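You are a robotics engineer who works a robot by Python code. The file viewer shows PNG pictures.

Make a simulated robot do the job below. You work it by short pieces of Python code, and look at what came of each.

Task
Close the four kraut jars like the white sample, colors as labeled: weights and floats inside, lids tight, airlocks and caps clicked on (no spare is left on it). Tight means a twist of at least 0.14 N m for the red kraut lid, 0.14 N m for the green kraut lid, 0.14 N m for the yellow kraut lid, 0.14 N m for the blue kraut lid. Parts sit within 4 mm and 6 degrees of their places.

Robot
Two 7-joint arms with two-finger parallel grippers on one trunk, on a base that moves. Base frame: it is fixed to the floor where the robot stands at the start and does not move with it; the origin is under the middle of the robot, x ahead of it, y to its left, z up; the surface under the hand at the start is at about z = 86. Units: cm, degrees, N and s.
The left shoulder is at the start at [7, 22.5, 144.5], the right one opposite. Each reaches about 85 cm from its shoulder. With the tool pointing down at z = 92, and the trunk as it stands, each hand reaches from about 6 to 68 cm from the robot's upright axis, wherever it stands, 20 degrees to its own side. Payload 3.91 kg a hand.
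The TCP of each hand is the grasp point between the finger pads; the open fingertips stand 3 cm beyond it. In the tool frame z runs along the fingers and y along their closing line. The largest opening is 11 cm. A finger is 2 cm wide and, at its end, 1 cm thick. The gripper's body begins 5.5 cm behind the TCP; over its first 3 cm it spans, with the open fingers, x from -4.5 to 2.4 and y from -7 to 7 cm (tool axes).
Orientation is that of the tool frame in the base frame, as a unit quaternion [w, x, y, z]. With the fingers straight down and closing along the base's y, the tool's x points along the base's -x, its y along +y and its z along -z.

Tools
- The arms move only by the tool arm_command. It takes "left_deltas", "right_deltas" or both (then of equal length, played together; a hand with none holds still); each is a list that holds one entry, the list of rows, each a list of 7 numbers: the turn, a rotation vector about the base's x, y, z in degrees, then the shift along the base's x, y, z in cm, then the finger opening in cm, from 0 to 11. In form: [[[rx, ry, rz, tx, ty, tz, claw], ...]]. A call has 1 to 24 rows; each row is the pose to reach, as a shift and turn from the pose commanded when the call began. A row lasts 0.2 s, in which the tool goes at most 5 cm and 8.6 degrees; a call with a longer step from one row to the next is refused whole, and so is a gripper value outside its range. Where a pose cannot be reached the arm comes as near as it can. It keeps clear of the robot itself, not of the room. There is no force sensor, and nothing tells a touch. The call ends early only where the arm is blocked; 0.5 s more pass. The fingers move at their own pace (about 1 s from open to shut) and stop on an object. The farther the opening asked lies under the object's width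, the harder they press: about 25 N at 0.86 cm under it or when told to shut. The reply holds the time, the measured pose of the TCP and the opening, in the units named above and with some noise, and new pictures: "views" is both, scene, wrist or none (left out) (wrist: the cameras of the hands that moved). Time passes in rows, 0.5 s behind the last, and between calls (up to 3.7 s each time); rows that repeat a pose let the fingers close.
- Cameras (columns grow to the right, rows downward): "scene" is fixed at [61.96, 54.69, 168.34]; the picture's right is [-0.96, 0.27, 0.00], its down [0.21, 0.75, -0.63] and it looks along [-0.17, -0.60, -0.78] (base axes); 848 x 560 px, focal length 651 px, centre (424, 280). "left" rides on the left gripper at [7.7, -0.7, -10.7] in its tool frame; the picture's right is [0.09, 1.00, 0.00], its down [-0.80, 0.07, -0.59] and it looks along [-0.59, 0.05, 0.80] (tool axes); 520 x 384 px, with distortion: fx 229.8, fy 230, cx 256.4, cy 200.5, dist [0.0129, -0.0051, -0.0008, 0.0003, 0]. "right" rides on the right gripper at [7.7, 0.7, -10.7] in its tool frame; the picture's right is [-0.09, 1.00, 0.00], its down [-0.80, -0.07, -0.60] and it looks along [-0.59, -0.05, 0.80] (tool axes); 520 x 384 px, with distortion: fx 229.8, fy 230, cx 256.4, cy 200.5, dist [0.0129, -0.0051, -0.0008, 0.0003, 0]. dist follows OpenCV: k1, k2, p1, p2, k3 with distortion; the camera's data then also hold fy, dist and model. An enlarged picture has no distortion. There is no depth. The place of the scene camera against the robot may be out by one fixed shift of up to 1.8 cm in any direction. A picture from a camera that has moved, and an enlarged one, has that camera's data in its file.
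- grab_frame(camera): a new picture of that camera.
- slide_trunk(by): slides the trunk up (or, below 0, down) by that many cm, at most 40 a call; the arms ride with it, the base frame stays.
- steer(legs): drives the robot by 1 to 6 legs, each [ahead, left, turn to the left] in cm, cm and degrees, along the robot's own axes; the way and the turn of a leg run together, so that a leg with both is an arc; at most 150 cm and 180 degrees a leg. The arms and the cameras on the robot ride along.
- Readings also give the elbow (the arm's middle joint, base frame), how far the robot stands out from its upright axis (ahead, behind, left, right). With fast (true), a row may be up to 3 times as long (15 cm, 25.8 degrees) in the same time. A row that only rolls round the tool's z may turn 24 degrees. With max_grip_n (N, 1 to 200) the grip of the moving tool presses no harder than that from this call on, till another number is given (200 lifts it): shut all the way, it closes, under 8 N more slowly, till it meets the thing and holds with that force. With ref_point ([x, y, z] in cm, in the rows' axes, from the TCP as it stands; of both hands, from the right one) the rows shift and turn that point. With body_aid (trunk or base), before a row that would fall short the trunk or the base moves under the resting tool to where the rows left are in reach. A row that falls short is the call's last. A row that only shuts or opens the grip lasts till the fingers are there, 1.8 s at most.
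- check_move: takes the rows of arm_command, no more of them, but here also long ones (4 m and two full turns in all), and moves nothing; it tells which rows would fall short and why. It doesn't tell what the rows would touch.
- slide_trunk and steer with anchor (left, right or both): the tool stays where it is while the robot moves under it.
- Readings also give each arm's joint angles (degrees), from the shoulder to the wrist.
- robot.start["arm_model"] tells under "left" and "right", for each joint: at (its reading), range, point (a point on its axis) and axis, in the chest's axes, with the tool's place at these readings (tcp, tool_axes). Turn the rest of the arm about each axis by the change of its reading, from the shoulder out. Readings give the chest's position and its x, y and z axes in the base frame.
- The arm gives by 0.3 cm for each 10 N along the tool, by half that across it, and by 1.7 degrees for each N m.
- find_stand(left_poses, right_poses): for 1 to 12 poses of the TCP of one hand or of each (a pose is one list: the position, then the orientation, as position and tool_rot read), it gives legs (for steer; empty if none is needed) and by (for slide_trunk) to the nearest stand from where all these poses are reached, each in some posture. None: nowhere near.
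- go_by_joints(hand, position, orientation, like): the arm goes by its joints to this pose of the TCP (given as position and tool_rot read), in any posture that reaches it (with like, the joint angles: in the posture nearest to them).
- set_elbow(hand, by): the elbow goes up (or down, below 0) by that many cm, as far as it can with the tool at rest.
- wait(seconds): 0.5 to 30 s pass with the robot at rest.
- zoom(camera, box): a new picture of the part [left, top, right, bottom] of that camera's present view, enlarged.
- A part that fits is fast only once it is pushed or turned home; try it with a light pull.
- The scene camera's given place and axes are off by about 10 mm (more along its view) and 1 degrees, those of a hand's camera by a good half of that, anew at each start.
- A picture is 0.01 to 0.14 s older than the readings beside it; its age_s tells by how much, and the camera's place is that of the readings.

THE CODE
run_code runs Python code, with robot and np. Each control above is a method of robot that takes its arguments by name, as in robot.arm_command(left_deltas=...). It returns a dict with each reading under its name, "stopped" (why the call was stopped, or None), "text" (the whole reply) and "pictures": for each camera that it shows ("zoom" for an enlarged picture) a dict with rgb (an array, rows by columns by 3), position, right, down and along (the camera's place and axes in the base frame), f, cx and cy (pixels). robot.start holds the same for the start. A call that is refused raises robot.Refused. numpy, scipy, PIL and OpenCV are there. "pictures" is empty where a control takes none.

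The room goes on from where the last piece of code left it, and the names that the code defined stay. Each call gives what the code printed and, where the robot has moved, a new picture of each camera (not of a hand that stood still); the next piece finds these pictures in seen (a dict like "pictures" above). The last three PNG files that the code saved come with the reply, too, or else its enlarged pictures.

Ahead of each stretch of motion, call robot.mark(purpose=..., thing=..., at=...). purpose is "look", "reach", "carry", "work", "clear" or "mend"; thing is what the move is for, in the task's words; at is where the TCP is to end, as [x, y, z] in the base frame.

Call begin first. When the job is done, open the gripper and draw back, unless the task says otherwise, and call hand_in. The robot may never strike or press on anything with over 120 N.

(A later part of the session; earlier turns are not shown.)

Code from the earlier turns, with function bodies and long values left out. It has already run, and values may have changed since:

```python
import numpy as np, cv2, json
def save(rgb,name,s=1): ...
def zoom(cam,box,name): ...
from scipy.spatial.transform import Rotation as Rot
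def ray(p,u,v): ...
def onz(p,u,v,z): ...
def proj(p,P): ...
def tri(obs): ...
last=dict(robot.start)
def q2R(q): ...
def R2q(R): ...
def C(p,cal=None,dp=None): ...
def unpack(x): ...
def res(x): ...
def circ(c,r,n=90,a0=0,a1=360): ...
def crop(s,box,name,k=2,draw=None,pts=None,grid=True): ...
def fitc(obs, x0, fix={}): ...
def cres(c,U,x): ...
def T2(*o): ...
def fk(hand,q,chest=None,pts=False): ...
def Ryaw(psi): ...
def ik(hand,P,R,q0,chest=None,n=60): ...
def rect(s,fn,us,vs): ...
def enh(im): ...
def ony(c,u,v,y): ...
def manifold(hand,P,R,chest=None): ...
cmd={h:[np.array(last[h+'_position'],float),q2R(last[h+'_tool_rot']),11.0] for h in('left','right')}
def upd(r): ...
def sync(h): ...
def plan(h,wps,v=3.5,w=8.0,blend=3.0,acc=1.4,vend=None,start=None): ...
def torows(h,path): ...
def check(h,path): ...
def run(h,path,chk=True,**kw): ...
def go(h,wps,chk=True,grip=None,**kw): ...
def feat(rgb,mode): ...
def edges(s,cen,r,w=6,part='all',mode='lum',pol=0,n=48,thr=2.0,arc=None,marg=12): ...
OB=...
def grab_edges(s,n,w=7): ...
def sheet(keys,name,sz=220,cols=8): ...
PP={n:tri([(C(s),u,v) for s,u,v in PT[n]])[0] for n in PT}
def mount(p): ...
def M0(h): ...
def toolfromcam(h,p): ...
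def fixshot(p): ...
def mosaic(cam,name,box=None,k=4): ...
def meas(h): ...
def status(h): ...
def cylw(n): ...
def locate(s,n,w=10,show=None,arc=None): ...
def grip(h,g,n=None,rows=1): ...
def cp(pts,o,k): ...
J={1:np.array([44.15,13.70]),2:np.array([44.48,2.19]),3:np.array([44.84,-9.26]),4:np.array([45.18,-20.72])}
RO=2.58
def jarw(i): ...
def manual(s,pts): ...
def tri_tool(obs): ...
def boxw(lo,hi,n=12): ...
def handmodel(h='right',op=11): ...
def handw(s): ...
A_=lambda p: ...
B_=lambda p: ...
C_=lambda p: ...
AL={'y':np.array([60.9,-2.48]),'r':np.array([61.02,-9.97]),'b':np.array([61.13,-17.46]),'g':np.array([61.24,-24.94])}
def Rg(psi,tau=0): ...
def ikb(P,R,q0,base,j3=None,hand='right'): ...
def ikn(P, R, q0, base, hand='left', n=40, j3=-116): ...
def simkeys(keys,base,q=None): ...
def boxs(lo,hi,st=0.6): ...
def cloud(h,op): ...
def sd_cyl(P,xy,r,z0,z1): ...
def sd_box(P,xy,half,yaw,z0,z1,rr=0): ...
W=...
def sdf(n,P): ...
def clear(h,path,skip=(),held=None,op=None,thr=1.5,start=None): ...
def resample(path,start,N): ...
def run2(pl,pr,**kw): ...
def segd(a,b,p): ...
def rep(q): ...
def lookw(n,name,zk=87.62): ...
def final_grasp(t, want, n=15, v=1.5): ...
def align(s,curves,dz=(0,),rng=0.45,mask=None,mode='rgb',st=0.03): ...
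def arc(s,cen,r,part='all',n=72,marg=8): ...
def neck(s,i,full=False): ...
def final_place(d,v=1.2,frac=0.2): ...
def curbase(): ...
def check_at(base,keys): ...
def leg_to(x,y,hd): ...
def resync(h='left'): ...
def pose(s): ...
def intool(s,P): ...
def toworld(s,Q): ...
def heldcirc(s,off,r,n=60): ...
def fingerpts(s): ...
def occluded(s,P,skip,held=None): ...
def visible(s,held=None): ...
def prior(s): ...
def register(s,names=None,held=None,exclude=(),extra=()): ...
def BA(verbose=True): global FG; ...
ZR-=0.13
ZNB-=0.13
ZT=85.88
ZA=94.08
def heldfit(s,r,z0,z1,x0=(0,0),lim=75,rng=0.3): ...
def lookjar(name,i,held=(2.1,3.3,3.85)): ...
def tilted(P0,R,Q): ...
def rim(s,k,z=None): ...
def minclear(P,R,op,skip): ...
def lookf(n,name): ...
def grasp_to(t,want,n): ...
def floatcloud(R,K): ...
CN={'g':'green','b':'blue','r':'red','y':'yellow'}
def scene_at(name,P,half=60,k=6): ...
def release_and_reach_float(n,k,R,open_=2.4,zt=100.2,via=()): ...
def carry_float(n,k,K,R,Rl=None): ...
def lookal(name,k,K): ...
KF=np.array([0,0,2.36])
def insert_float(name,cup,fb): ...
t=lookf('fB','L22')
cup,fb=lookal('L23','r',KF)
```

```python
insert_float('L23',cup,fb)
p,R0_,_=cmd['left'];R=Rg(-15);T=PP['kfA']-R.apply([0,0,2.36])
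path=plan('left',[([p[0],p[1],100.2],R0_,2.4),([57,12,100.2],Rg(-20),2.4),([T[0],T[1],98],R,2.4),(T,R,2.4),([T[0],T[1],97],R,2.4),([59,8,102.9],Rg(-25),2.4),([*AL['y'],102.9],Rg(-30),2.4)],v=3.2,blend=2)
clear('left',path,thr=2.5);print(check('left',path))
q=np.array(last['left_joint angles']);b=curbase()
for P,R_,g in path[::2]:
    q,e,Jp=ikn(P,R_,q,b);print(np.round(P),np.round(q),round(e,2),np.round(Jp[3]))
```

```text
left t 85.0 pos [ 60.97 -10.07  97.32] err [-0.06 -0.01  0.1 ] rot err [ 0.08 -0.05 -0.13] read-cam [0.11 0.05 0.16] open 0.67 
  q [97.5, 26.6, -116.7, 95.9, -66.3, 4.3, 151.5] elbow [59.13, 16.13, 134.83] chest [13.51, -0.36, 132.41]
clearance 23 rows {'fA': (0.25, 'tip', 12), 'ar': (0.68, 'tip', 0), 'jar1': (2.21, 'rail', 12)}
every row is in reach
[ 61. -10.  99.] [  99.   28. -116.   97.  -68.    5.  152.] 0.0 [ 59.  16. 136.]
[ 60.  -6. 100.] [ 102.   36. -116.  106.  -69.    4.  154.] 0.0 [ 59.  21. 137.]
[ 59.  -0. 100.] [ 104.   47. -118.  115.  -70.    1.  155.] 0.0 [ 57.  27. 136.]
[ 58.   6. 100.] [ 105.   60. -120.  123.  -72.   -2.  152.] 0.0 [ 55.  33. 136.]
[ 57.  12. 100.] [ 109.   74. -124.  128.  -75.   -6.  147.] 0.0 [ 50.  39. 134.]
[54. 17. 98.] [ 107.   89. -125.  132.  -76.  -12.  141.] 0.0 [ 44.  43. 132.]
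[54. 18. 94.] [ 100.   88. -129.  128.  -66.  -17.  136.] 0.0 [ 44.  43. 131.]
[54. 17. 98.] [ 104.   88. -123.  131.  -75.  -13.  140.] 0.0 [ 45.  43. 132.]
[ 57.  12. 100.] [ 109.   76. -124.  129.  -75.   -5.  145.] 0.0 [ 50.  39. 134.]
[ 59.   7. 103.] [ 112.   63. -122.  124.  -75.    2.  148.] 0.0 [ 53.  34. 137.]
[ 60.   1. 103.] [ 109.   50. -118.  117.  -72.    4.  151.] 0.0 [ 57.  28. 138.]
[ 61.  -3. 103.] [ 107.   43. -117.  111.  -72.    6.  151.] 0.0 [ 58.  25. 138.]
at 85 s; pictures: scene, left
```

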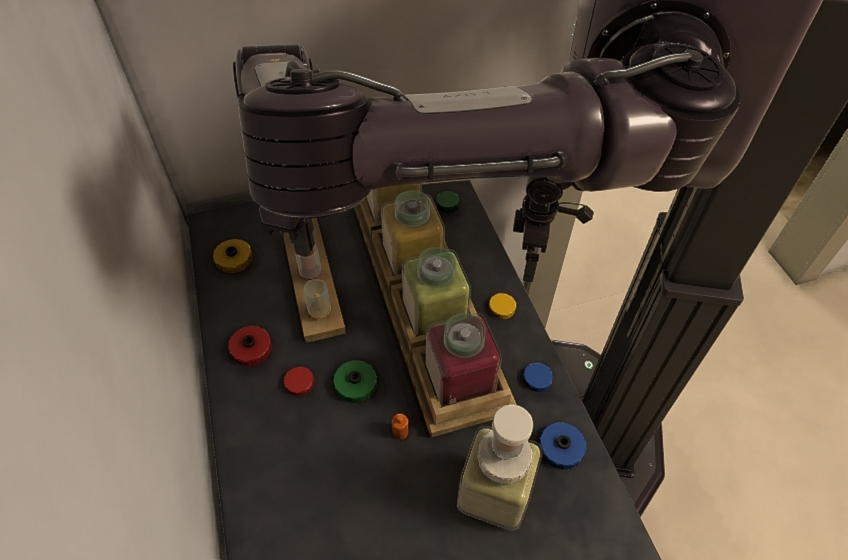

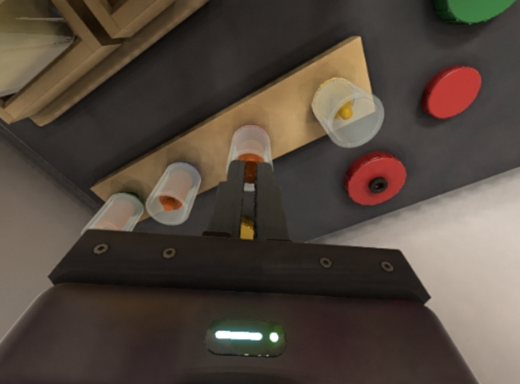

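```python
p,R0_,_=cmd['left'];robot.mark(purpose='clear',thing='float in the red airlock',at=[float(p[0]),float(p[1]),100.2])
run('left',[(p,R0_,2.4)],False)
robot.mark(purpose='reach',thing='float for the yellow airlock',at=[float(a) for a in T])
path=plan('left',[([p[0],p[1],100.2],R0_,2.4),([57,12,100.2],Rg(-20),2.4),([T[0],T[1],98],R,2.4),(T+[0,0,1.9],R,2.4)],v=3.2,blend=2)
run('left',path)
t=lookf('fA','L24')
```

```text
left t 85.8 pos [ 61.04 -10.16  97.39] err [ 0.02 -0.09  0.17] rot err [ 0.19 -0.02 -0.18] read-cam [0.13 0.24 0.07] open 2.38 
  q [97.6, 26.6, -116.7, 95.9, -66.3, 4.4, 151.5] elbow [59.13, 16.13, 134.83] chest [13.51, -0.35, 132.41]
left t 89.5 pos [53.9  18.01 94.73] err [ 0.03 -0.21  0.26] rot err [ 0.32 -0.15 -0.34] read-cam [ 0.02  0.13 -0.06] open 2.38 
  q [100.5, 87.5, -128.0, 128.7, -67.8, -16.7, 137.7] elbow [44.59, 43.13, 131.73] chest [13.55, -0.27, 132.49]
register L24 dp [-0.03  0.02 -0.03  0.07  0.12 -0.03] prior [-0.05  0.01 -0.03  0.01  0.07 -0.03] tcp [53.98 18.13 94.7 ] {'gl': 0.3, 'fA': 0.2}
fA [53.87 18.22] n 42 med 0.27
knob in tool [0.13 0.04 4.49]
at 90 s; pictures: scene, left, a.png
```

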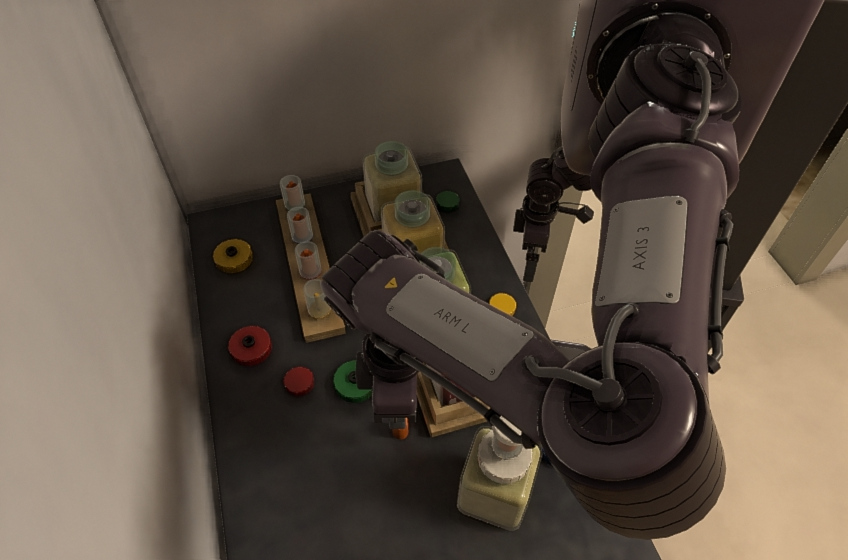

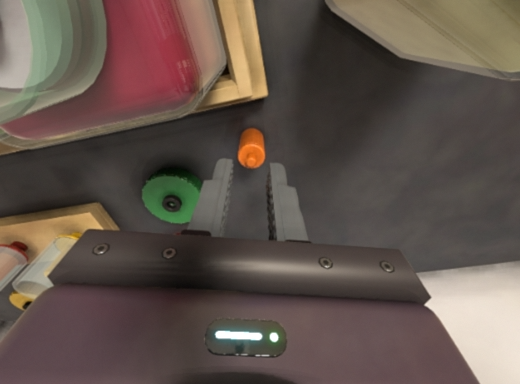

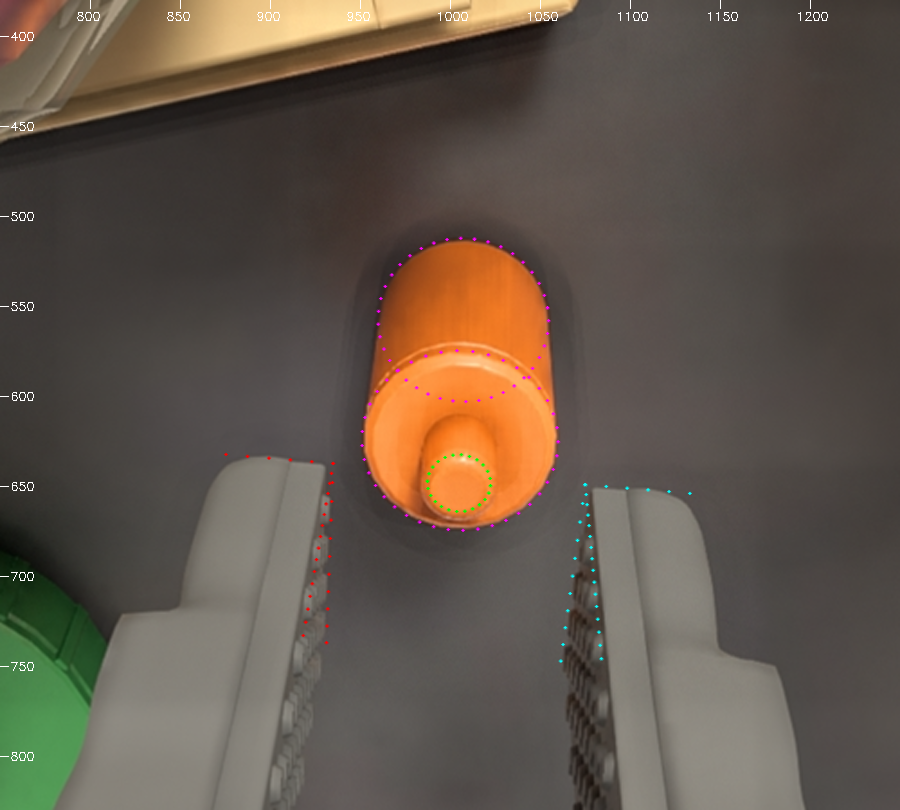

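```python
grasp_to(t,KF,10);assert 0.55<last['left_opening']<1.0
R0_=cmd['left'][1];p=cmd['left'][0];R=Rg(-28);T=np.r_[AL['y'],ZA+4.33+0.8]-R.apply(KF);W.pop('fA')
robot.mark(purpose='carry',thing='float into the yellow airlock',at=[float(a) for a in T-[0,0,4.3]])
path=plan('left',[([p[0],p[1],97.5],R0_,0),([59,7,102.9],Rg(-24),0),(T+[0,0,1.3],R,0),(T,R,0)],v=3.2,blend=2.5);clear('left',path,held=floatcloud(R0_,KF),op=0.8,thr=2)
run('left',path)
cup,fb=lookal('L25','y',KF)
```

```text
left t 92.5 pos [53.73 18.1  92.37] err [-0.03 -0.19  0.03] rot err [ 0.09  0.07 -0.27] read-cam [0.13 0.18 0.15] open 0.67 
  q [97.2, 85.8, -129.5, 126.4, -62.8, -18.2, 135.8] elbow [45.6, 42.64, 131.52] chest [13.53, -0.27, 132.49]
clearance 11 rows {'table': (0.32, 'held', 0), 'ay': (0.68, 'held', 10)}
left t 95.9 pos [ 60.93  -2.49 101.84] err [-0.    0.05  0.27] rot err [ 0.06  0.11 -0.15] read-cam [-0.01  0.01 -0.14] open 0.67 
  q [103.9, 42.4, -115.6, 109.6, -71.5, 4.4, 152.5] elbow [57.99, 24.54, 136.85] chest [13.52, -0.27, 132.55]
register L25 dp [-0.04 -0.06 -0.    0.03 -0.03 -0.12] prior [-0.03 -0.05  0.01 -0.    0.   -0.07] tcp [ 60.95  -2.52 101.72] {'gl': 0.3, 'rl': 0.2, 'rc': 0.4}
cup [60.92 -2.54] 3.63 float bottom [61.05 -2.57 95.03] 3.16 swing [ 0.1  -0.05  0.  ]
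at 96 s; pictures: scene, left, a.png
```

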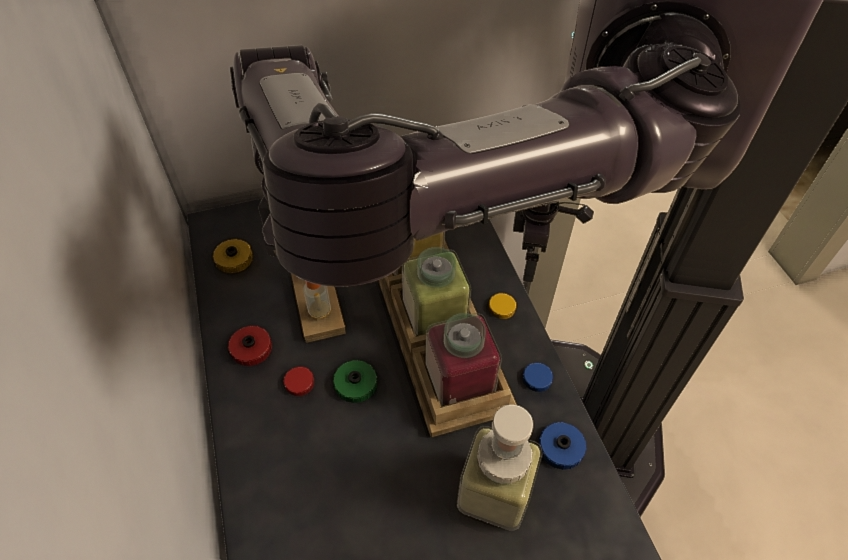

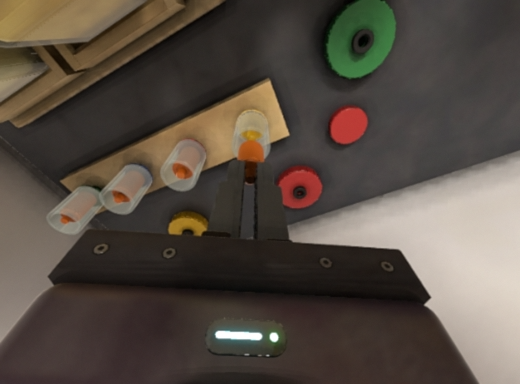

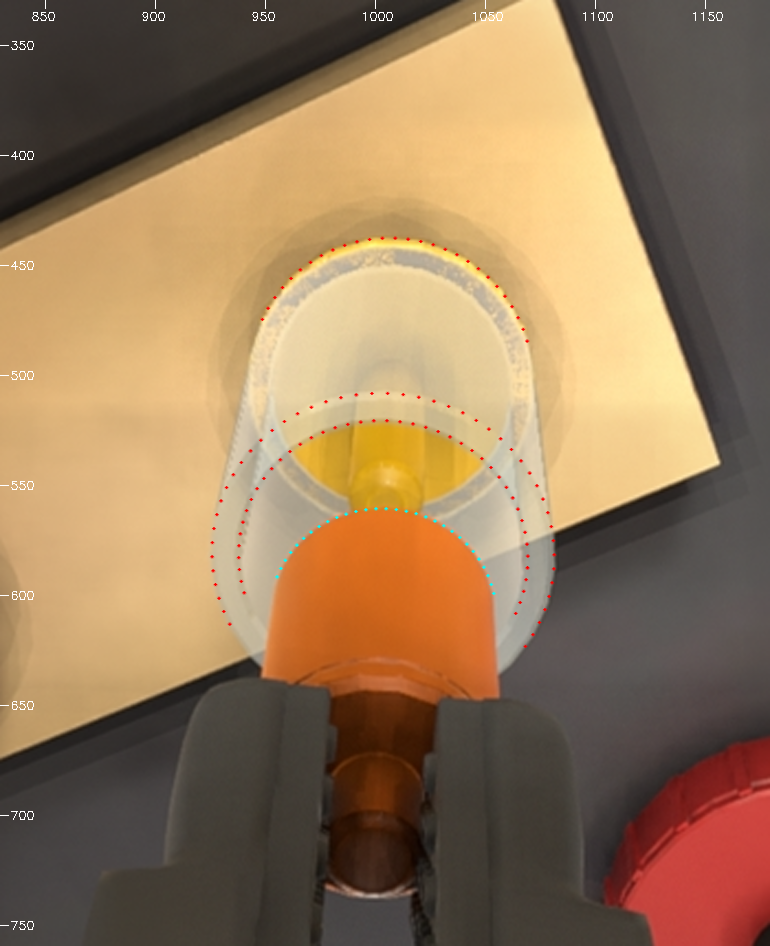

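```python
insert_float('L25',cup,fb)
p,R0_,_=cmd['left'];robot.mark(purpose='clear',thing='float in the yellow airlock',at=[float(p[0]),float(p[1]),100])
run('left',[(p,R0_,2.4)],False)
R=Rg(-50);T=np.r_[OB['yl'][1:3],89.3]
robot.mark(purpose='reach',thing='yellow kraut lid',at=[float(a) for a in T])
path=plan('left',[([p[0],p[1],100.2],R0_,2.4),([71,-14,99.5],Rg(-45),7.5),(T+[0,0,6],R,8),(T+[0,0,2.4],R,8)],v=3.2,blend=2.5)
clear('left',path,thr=2.5);clear('left',[(T,R,8)],thr=2.5,start=path[-1]);print(check('left',path+[(T,R,8)]))
run('left',path)
ZL=87.47;RL=2.98
def lookl(n,name):
    mosaic('left',name);register(name,extra=[n]);locate(name,n,6);x,y=OB[n][1:3]
    d,v,P=align(name,[arc(name,[x,y,ZL-0.05],RL,'far'),arc(name,[x,y,ZT],RL,'near')],rng=0.2)
    t=intool(name,[x,y,ZL]);print('lid top in tool',t,'outline says',d,v)
    crop(name,[700,330,1300,850],'a.png',1.6,fingerpts(name)+[cylw(n),P]);return t
t=lookl('yl','L26')
```

```text
left t 97.1 pos [60.84 -2.55 97.26] err [ 0.04 -0.05  0.04] rot err [ 0.13  0.15 -0.28] read-cam [ 0.01  0.1  -0.1 ] open 0.67 
  q [98.2, 41.0, -117.4, 106.7, -67.3, -0.1, 151.1] elbow [58.48, 23.82, 135.11] chest [13.54, -0.26, 132.55]
left t 97.9 pos [60.75 -2.54 97.35] err [-0.06 -0.04  0.12] rot err [ 0.11  0.23 -0.22] read-cam [ 0.12  0.14 -0.18] open 2.4 
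  q [98.2, 41.1, -117.4, 106.7, -67.3, -0.1, 150.9] elbow [58.5, 23.78, 134.67] chest [13.52, -0.27, 132.55]
clearance 11 rows {'ay': (0.65, 'tip', 0), 'back': (1.3, 'wrist', 10), 'yl': (1.38, 'tip', 10)}
clearance 1 rows {'table': (0.3, 'tip', 0), 'yl': (0.84, 'tip', 0), 'back': (1.3, 'wrist', 0)}
every row is in reach
left t 100.5 pos [ 72.59 -18.5   91.83] err [-0.06 -0.1   0.13] rot err [ 0.27 -0.08  0.08] read-cam [ 0.05 -0.01  0.08] open 8.03 
  q [85.7, -0.9, -125.4, 39.5, -62.6, 23.2, 112.7] elbow [55.16, 2.55, 129.12] chest [13.53, -0.46, 132.57]
register L26 dp [-0.05 -0.06  0.01  0.05  0.02  0.04] prior [-0.06 -0.06  0.01  0.03 -0.01  0.04] tcp [ 72.64 -18.48  91.88] {'yl': 0.0}
yl [ 72.64 -18.4 ] n 42 med 0.02
lid top in tool [0.05 0.04 4.41] outline says [-0.05  0.06  0.  ] 4.62
at 100 s; pictures: scene, left, a.png
```

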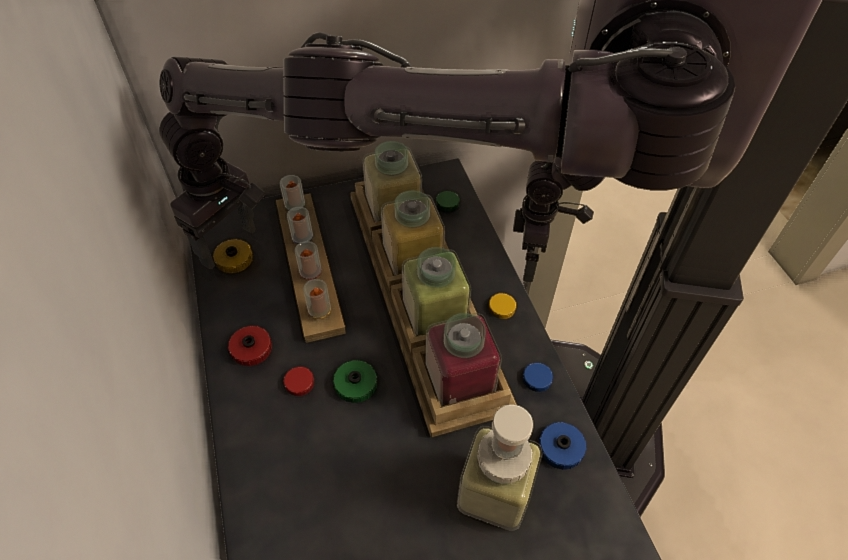

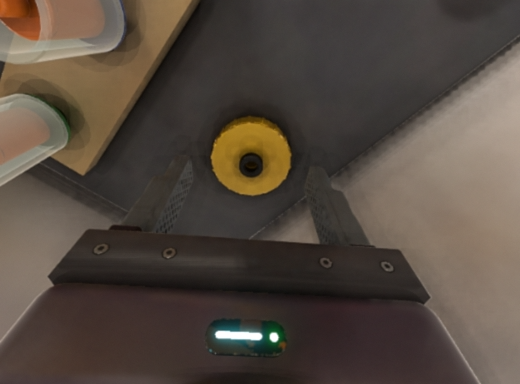

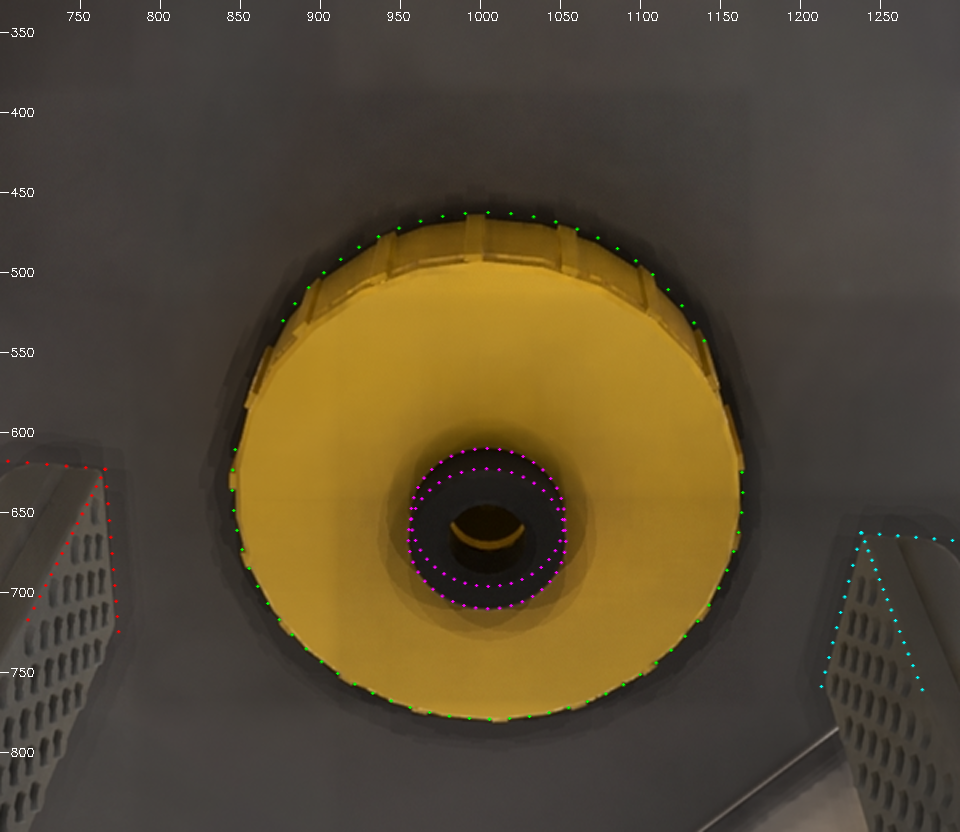

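```python
KL=np.array([0,0,1.85]);HL=np.vstack([circ([0,0,z],3.05,28) for z in(1.85,3.45)]+[circ([0,0,3.45],1.5,12)])
grasp_to(t,KL,10);assert 5.6<last['left_opening']<6.3
W.pop('yl');p=cmd['left'][0];R=Rg(-50)
robot.mark(purpose='carry',thing='yellow kraut lid onto the yellow jar',at=[*map(float,J[3]),102.6])
path=plan('left',[([p[0]-0.5,p[1]+0.5,99.5],R,0),([53,-11,106.5],R,0),([*J[3],106.5],R,0),([*J[3],105.2],R,0)],v=3.8,blend=2.5);clear('left',path,held=HL,op=6,thr=2)
run('left',path)
def lidfit(name,K=KL):
    kw=toworld(name,K);d,v,P=align(name,[arc(name,kw+[0,0,0.53],0.9,'far'),arc(name,kw,0.9,'near')],rng=0.3,mode='max')
    return kw+d,P
def lookneck(name,i):
    mosaic('left',name);register(name,held=(3.1,1.2,3.5));x,y=J[i]
    d,v,P=align(name,[arc(name,[x,y,ZNB],RO,(0,55))],rng=0.36);kw,P2=lidfit(name)
    print('neck',J[i],'moved',d,v,'lid top',kw,'in tool',intool(name,kw))
    crop(name,[740,330,1280,850],'a.png',1.7,[P,P2,circ(kw+[0,0,-1.59],RL),circ([x,y,ZR],RO)]);return np.r_[J[i]+d[:2],ZR],kw
nk,kw=lookneck('L27',3)
scene_at('S27',[*J[3],101]);crop('S27',[150,50,700,560],'b.png',1.6,jarw(3)+[circ(kw+[0,0,-1.59],RL)])
```

```text
left t 102.8 pos [ 72.79 -18.33  89.31] err [0.15 0.   0.17] rot err [0.45 0.06 0.11] read-cam [-0.07 -0.02  0.02] open 5.86 
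  q [81.7, -3.8, -127.6, 32.9, -61.0, 24.9, 111.2] elbow [54.13, 1.64, 127.06] chest [13.52, -0.45, 132.57]
clearance 13 rows {'table': (0.37, 'held', 0), 'neck3': (1.3, 'held', 12), 'back': (1.33, 'wrist', 0)}
left t 106.5 pos [ 44.89  -9.17 105.11] err [ 0.07  0.14 -0.09] rot err [0.19 0.   0.19] read-cam [ 0.09 -0.17  0.3 ] open 5.88 
  q [107.1, 23.0, -107.5, 126.5, -72.3, 6.4, 167.3] elbow [58.15, 14.61, 139.99] chest [13.54, -0.37, 132.5]
register L27 dp [-0.1  -0.01 -0.08  0.01 -0.14  0.26] prior [-0.01 -0.1  -0.04  0.04 -0.08  0.15] tcp [ 44.9   -9.32 105.37] {'gl': 0.5, 'rl': 0.3, 'rc': 0.4, 'gc': 1.0}
neck [44.82 -9.31] moved [-0.04  0.02  0.  ] 5.43 lid top [ 44.88  -9.29 103.52] in tool [ 0.03 -0.    1.85]
at 107 s; pictures: scene, left, a.png, b.png
```

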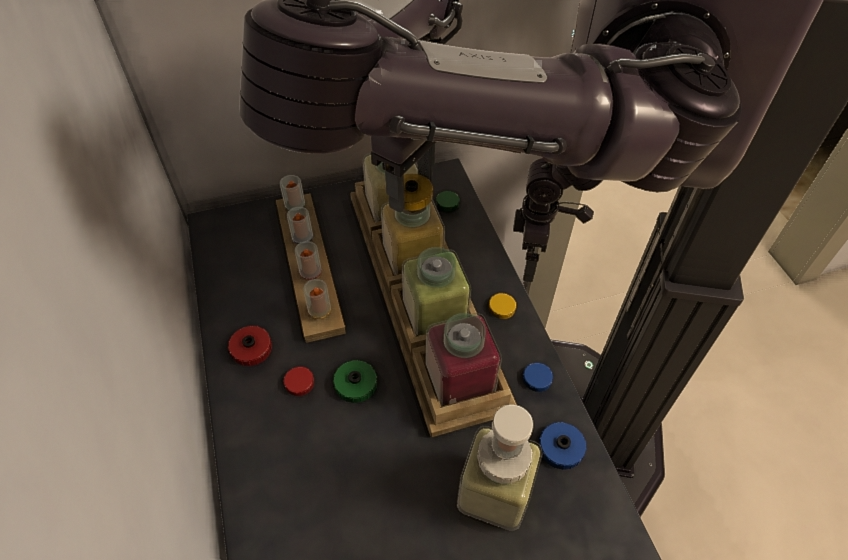

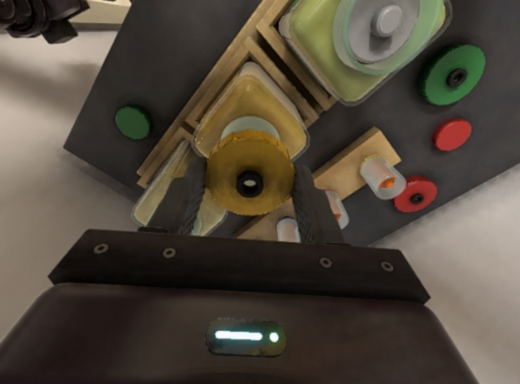

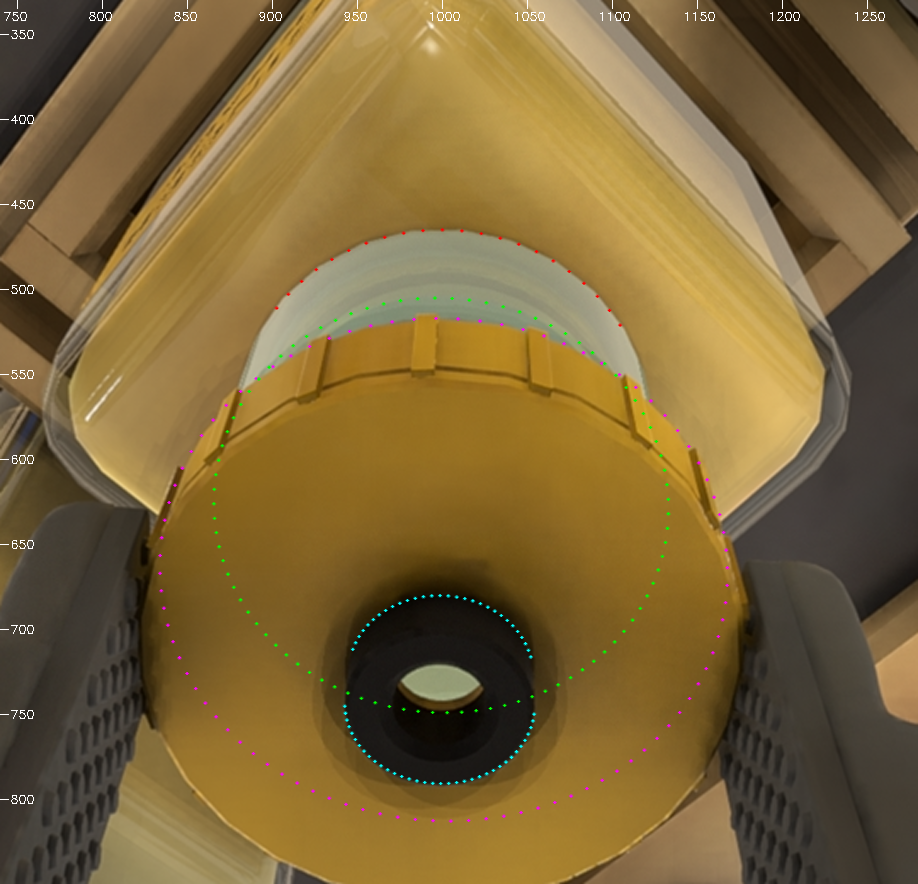

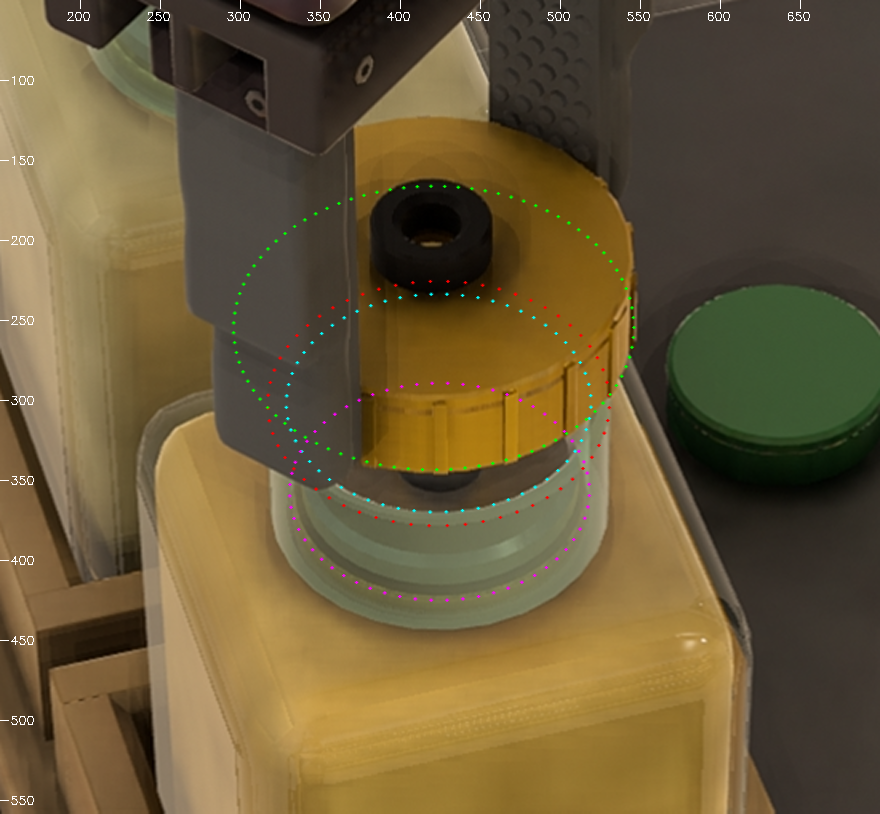

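```python
final_place([-0.08,0.0,100.72-kw[2]],v=1.2,frac=0.2)
mosaic('left','L28');register('L28',held=(3.1,1.2,3.5));kw,P2=lidfit('L28');print('lid top',kw,intool('L28',kw),'cmd',cmd['left'][0])
def scene_lid(name,i,z=100.55,out='b.png'):
    scene_at(name,[*J[i],101]);x,y=J[i];best=None
    d,v,P=align(name,[arc(name,[x,y,z+0.53],0.9,'far'),arc(name,[x,y,z],0.9,'near')],rng=0.6,mode='max',st=0.04)
    q=proj(C(name),np.r_[x,y,z]+d)[0];o,dr=ray(C(name),*q);Pz=o+dr*(y-o[1])/dr[1]
    print('scene: grommet base at y of jar',Pz,v)
    crop(name,[150,50,700,560],out,1.6,[P,circ([x,y,ZNB],RO),circ([x,y,z-1.59],RL)]);return Pz
scene_lid('S28',3);crop('L28',[740,330,1280,850],'a.png',1.7,[P2])
```

```text
left t 107.6 pos [ 44.82  -9.32 102.85] err [ 0.09 -0.01  0.45] rot err [ 0.06 -0.19  0.27] read-cam [ 0.06  0.03 -0.02] open 5.88 
  q [104.9, 21.7, -110.6, 125.3, -70.0, 2.7, 166.8] elbow [58.53, 13.97, 139.09] chest [13.5, -0.24, 132.45]
register L28 dp [-0.02  0.1  -0.09 -0.02 -0.01  0.09] prior [ 0.05 -0.   -0.03  0.03  0.02 -0.01] tcp [ 44.81  -9.33 102.94] {'gl': 0.6, 'rl': 0.3, 'rc': 0.5, 'gc': 1.0}
lid top [ 44.98  -9.53 101.09] [-0.26  0.01  1.85] cmd [ 44.74  -9.31 102.4 ]
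scene: grommet base at y of jar [ 44.63  -9.31 101.17] 2.34
at 108 s; pictures: scene, left, b.png, a.png
```

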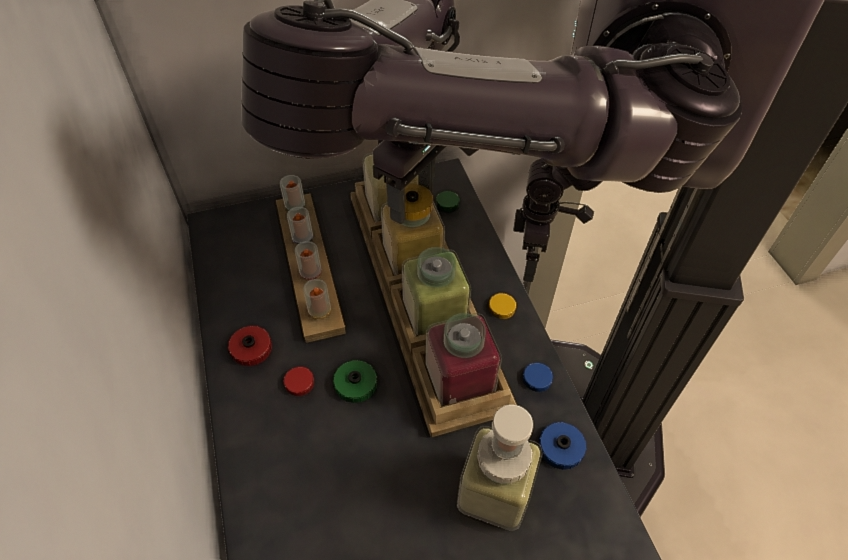

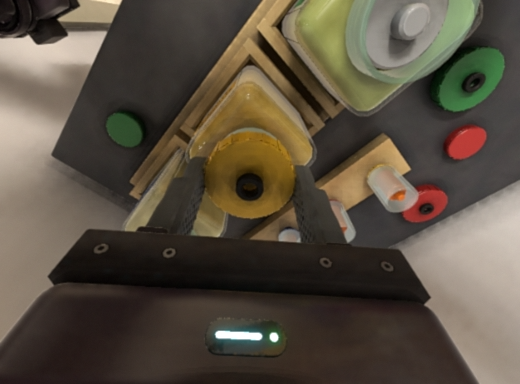

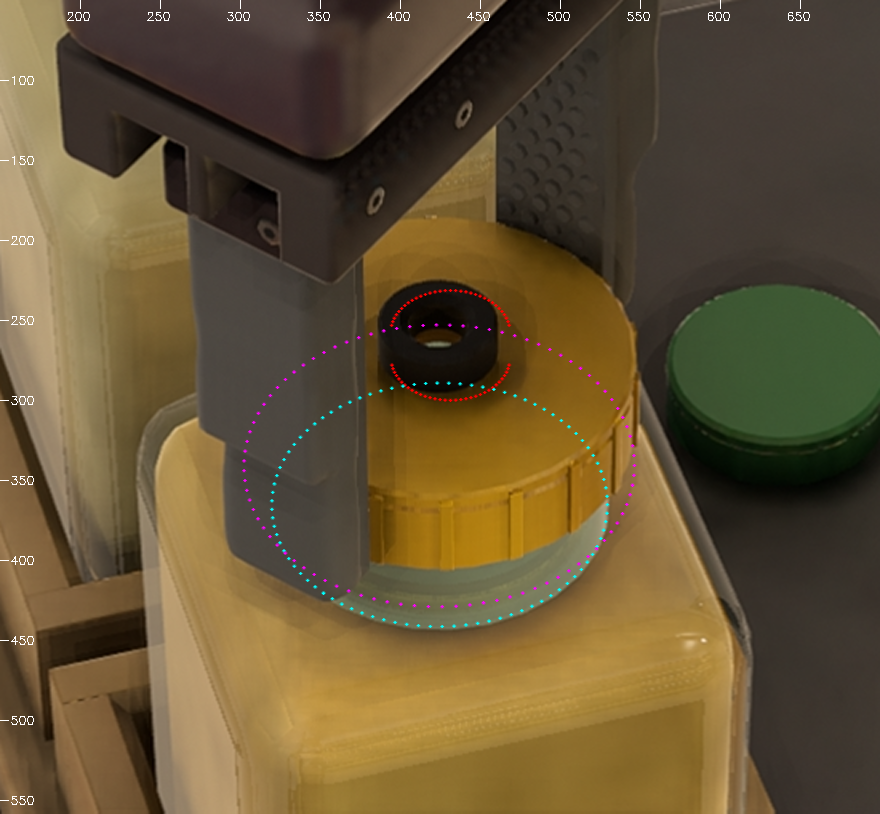

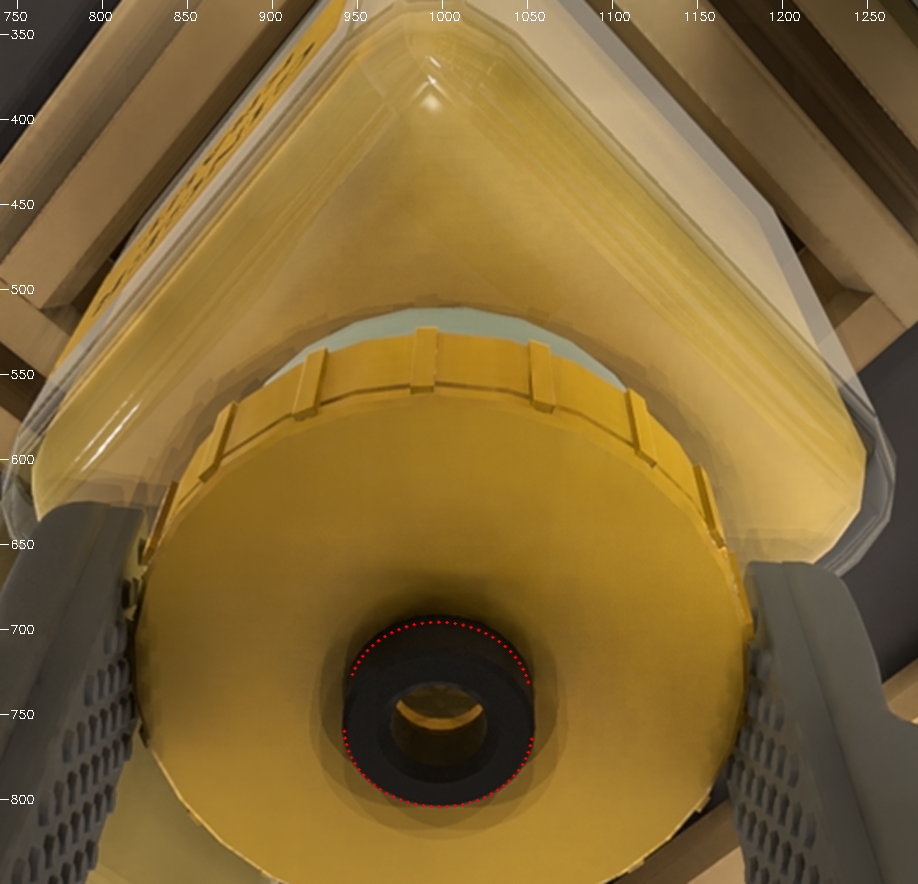

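```python
def psi_of(R):
    x=R.apply([1,0,0]);return np.degrees(np.arctan2(-x[1],-x[0]))
def twist(deg,z0,z1,n=None,step=8.4,g=0.0,xy=None):
    p,R,_=cmd['left'];N=int(np.ceil(abs(deg)/step));xy=p[:2] if xy is None else np.array(xy)
    path=[(np.r_[xy,z0+(z1-z0)*k/N],Rot.from_euler('z',deg*k/N,degrees=True)*R,g) for k in range(1,N+1)]
    return run('left',path,**({} if n is None else {'max_grip_n':n}))
def scene_lid(name,i,z=100.9,out='b.png'):
    scene_at(name,[*J[i],101]);x,y=J[i]
    d,v,P=align(name,[arc(name,[x,y,z+0.53],0.9,'far'),arc(name,[x,y,z],0.9,'near')],rng=0.88,mode='max',st=0.04)
    q=proj(C(name),np.r_[x,y,z]+d)[0];o,dr=ray(C(name),*q);Pz=o+dr*(y-o[1])/dr[1]
    print('scene: grommet base at y of jar',Pz,v)
    crop(name,[150,50,700,560],out,1.6,[P,circ([x,y,ZNB],RO,30),circ([x,y,Pz[2]-1.59],RL,30)]);return Pz
robot.mark(purpose='work',thing='yellow kraut lid, screw tight',at=[*map(float,J[3]),102.2])
try: twist(-120,102.68,102.45,n=14,step=20)
except robot.Refused as e:
    print('refused',e);twist(-120,102.68,102.45,n=14)
mosaic('left','L29');register('L29',held=(3.1,1.2,3.5));scene_lid('S29',3)
crop('L29',[740,330,1280,850],'a.png',1.7)
```

```text
refused row 1 steps farther than a row can; nothing moved
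left t 111.0 pos [ 44.76  -9.28 102.67] err [0.03 0.03 0.22] rot err [-0.15  0.05 -0.32] read-cam [-0.09  0.07  0.03] open 5.86 
  q [114.4, 17.7, -119.9, 126.5, -58.8, 6.3, 49.2] elbow [56.7, 12.49, 143.33] chest [13.48, -0.24, 132.5]
register L29 dp [ 0.01  0.03 -0.02 -0.05  0.04  0.01] prior [ 0.01  0.03 -0.02 -0.05  0.04  0.01] tcp [ 44.72  -9.25 102.69] {}
scene: grommet base at y of jar [ 44.84  -9.31 101.27] 3.42
at 111 s; pictures: scene, left, b.png, a.png
```

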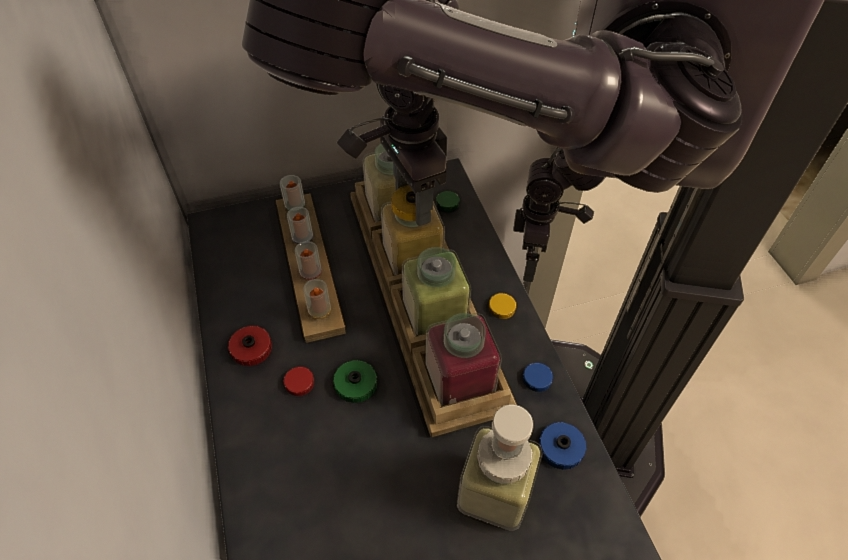

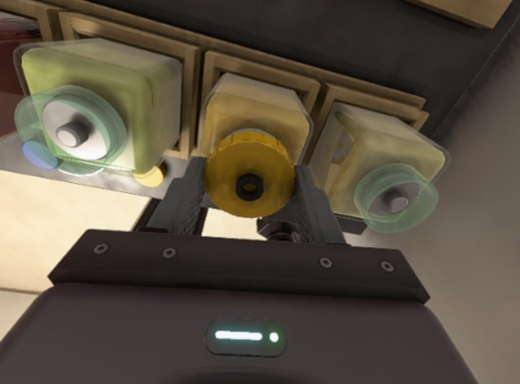

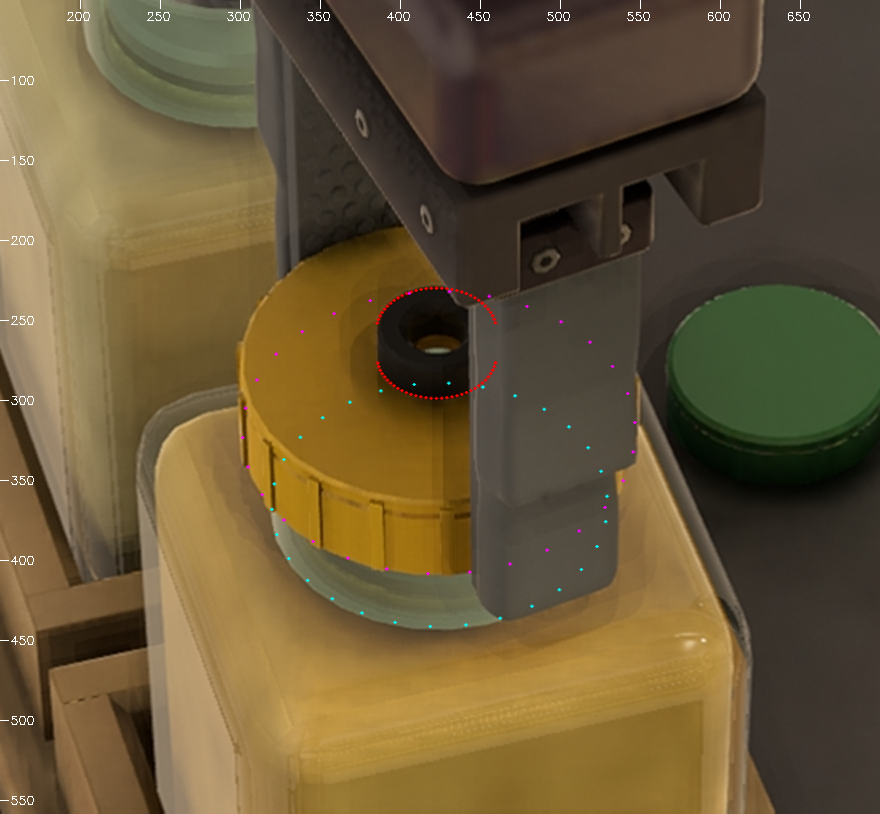

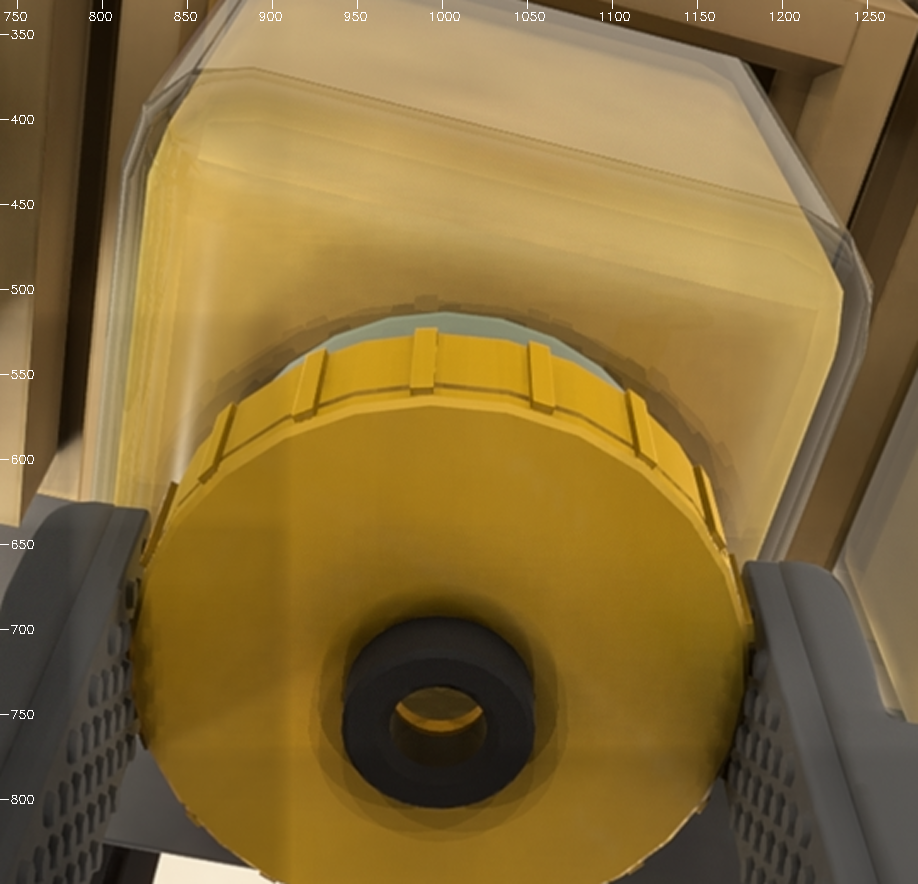

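```python
sx={0:44.33,1:29.48}
lt=fitc([('S0',[(1313,1290),(1345,1357),(1410,1392),(1477,1382),(1523,1330),(1335,1228)]),('L5',C_([(190,600),(260,400),(420,262),(650,180),(830,215),(896,340),(385,745)]))],[44.5,29.5,99,3]);print('s lid top',lt);sx={0:lt[0][0],1:lt[0][1]}
print('s lid bottom',fitc([('L5',C_([(115,470),(185,310),(280,225),(400,155),(530,115),(640,118)]))],[44.5,29.5,97,3],{**sx,3:2.95}))
print('s neck bottom',fitc([('L5',C_([(103,420),(150,295),(270,180),(400,118),(480,108)]))],[44.5,29.5,97,3],{**sx,3:RO}))
def roll(deg,dz=0,g=0.0,step=21,n=None):
    p,R,_=cmd['left'];path=[];a=0;s=np.sign(deg);p=p+[0,0,dz]
    steps=[min(8,abs(deg))];rem=abs(deg)-steps[0]
    if rem>0:
        tail=min(10,rem);rem-=tail;N=int(np.ceil(rem/step));steps+=[rem/N]*N if N else [];steps+=[tail]
    for st in steps: a+=s*st;path.append((p.copy(),Rot.from_euler('z',a,degrees=True)*R,g))
    return run('left',path,**({} if n is None else {'max_grip_n':n}))
roll(-212,dz=-0.22)
mosaic('left','L30',[185,80,320,215]);scene_lid('S30',3)
crop('L30',[0,10,540,530],'a.png',1.7)
```

```text
s lid top (array([44.4 , 29.57, 98.85,  2.96]), 0.6411909305994985)
s lid bottom (array([44.4 , 29.57, 97.29,  2.95]), 1.0285224449318968)
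s neck bottom (array([44.4 , 29.57, 96.17,  2.58]), 0.4551423170104789)
CHECK: left hand would fall short: row 10, 11, 12 (row 10: joint 5, 7 at its end (1 is at the shoulder); short by 0.2 cm and 48.0 degrees; another posture of the arm reaches the last pose; with body_aid the robot looks for a place from which the rows are in reach)
Traceback (most recent call last):
  File "code66", line 13, in <module>
    roll(-212,dz=-0.22)
    ~~~~^^^^^^^^^^^^^^^
  File "code66", line 12, in roll
    return run('left',path,**({} if n is None else {'max_grip_n':n}))
  File "code12", line 46, in run
    if 'every row is in reach' not in t: print('CHECK:',t);raise RuntimeError('not in reach')
                                                           ^^^^^^^^^^^^^^^^^^^^^^^^^^^^^^^^^^
RuntimeError: not in reach
at 111 s; pictures: scene
```

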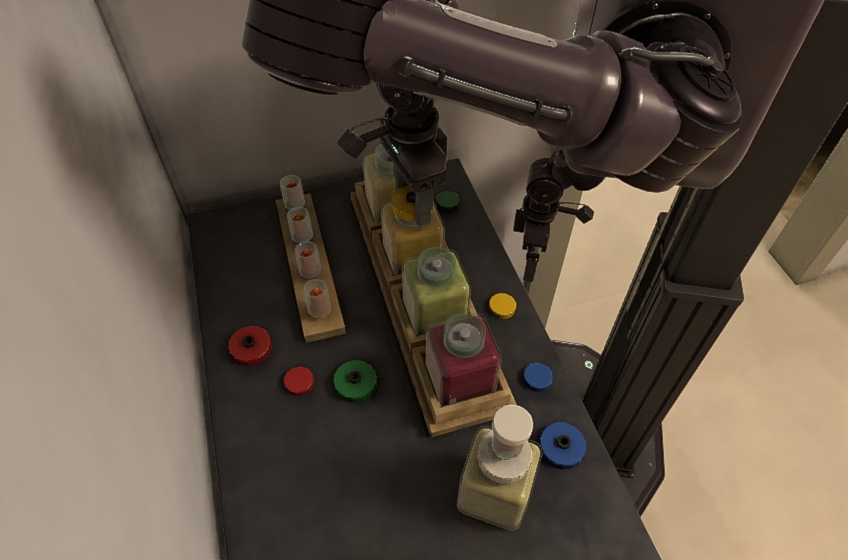

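```python
print([l for l in last['text'].split('\n') if 'allow' in l])
def rollpath(deg,dz=0,g=0.0,step=21,start=None):
    p,R,_=cmd['left'] if start is None else start;path=[];a=0;s=np.sign(deg);p=p+[0,0,dz]
    steps=[min(8,abs(deg))];rem=abs(deg)-steps[0]
    if rem>0:
        tail=min(10,rem);rem-=tail;N=int(np.ceil(rem/step));steps+=[rem/N]*N if N else [];steps+=[tail]
    for st in steps: a+=s*st;path.append((p.copy(),Rot.from_euler('z',a,degrees=True)*R,g))
    return path
for dg in(-170,-179,-190,-205): print(dg,check('left',rollpath(dg,-0.2)))
print(torows('left',rollpath(-205,-0.2))[-4:])
```

```text
["left joints allow a turn about the tool's z of: [230.0, -120.0]"]
-170 every row is in reach
-179 every row is in reach
-190 left hand would fall short: row 11 (row 11: joint 5, 7 at its end (1 is at the shoulder); short by 0.2 cm and 40.0 degrees; another posture of the arm reaches the last pose; with body_aid the robot looks for a place from which the rows are in reach)
-205 left hand would fall short: row 10, 11 (row 10: joint 5, 7 at its end (1 is at the shoulder); short by 0.2 cm and 35.0 degrees; another posture of the arm reaches the last pose; with body_aid the robot looks for a place from which the rows are in reach)
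[[0.0, 0.0, -153.44444444444446, 0.0, 0.0, -0.20000000000000284, 0.0], [0.0, 0.0, -174.22222222222223, 0.0, 0.0, -0.20000000000000284, 0.0], [-0.0, 0.0, 165.00000000000003, 0.0, 0.0, -0.20000000000000284, 0.0], [-0.0, 0.0, 155.00000000000006, 0.0, 0.0, -0.20000000000000284, 0.0]]
at 111 s; pictures: scene
```

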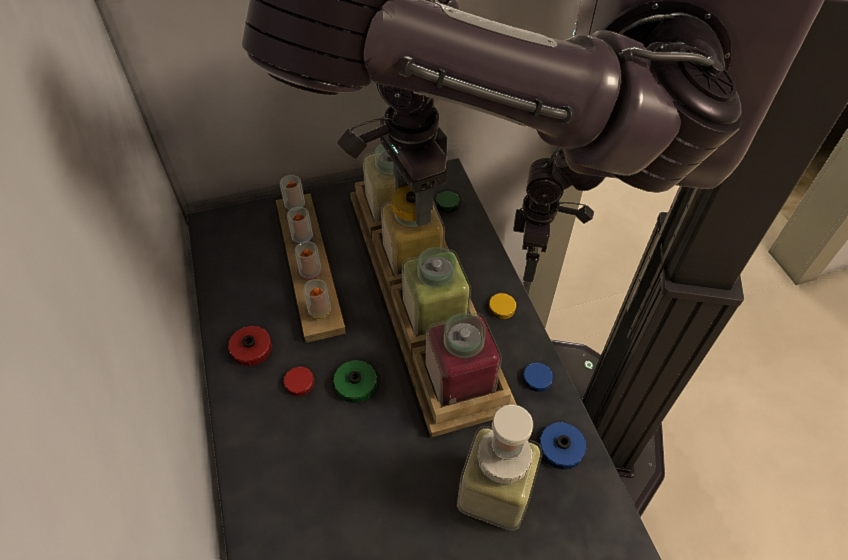

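```python
def torows(h,path):
    p0,R0_,_=cmd[h];out=[];prev=np.zeros(3)
    for p,r,g in path:
        v=(r*R0_.inv()).as_rotvec(degrees=True);a=np.linalg.norm(v)
        if a>1e-6:
            cands=[v/a*(a+360*k) for k in(-2,-1,0,1)];v=min(cands,key=lambda c:np.linalg.norm(c-prev))
        prev=v;out.append([float(x) for x in (*v,*(p-p0),g)])
    return out
run('left',rollpath(-210,-0.22))
mosaic('left','L30',[185,80,320,215]);scene_lid('S30',3)
crop('L30',[0,10,540,530],'a.png',1.7)
```

```text
left t 113.7 pos [ 44.73  -9.42 102.4 ] err [-0.   -0.1   0.17] rot err [ 0.17 -0.21 -0.04] read-cam [0.12 0.09 0.19] open 5.86 
  q [133.0, 2.8, -136.8, 128.1, -32.9, 12.8, -151.9] elbow [50.41, 7.53, 151.41] chest [13.55, -0.16, 132.42]
scene: grommet base at y of jar [ 44.81  -9.31 101.07] 1.74
at 114 s; pictures: scene, left, b.png, a.png
```

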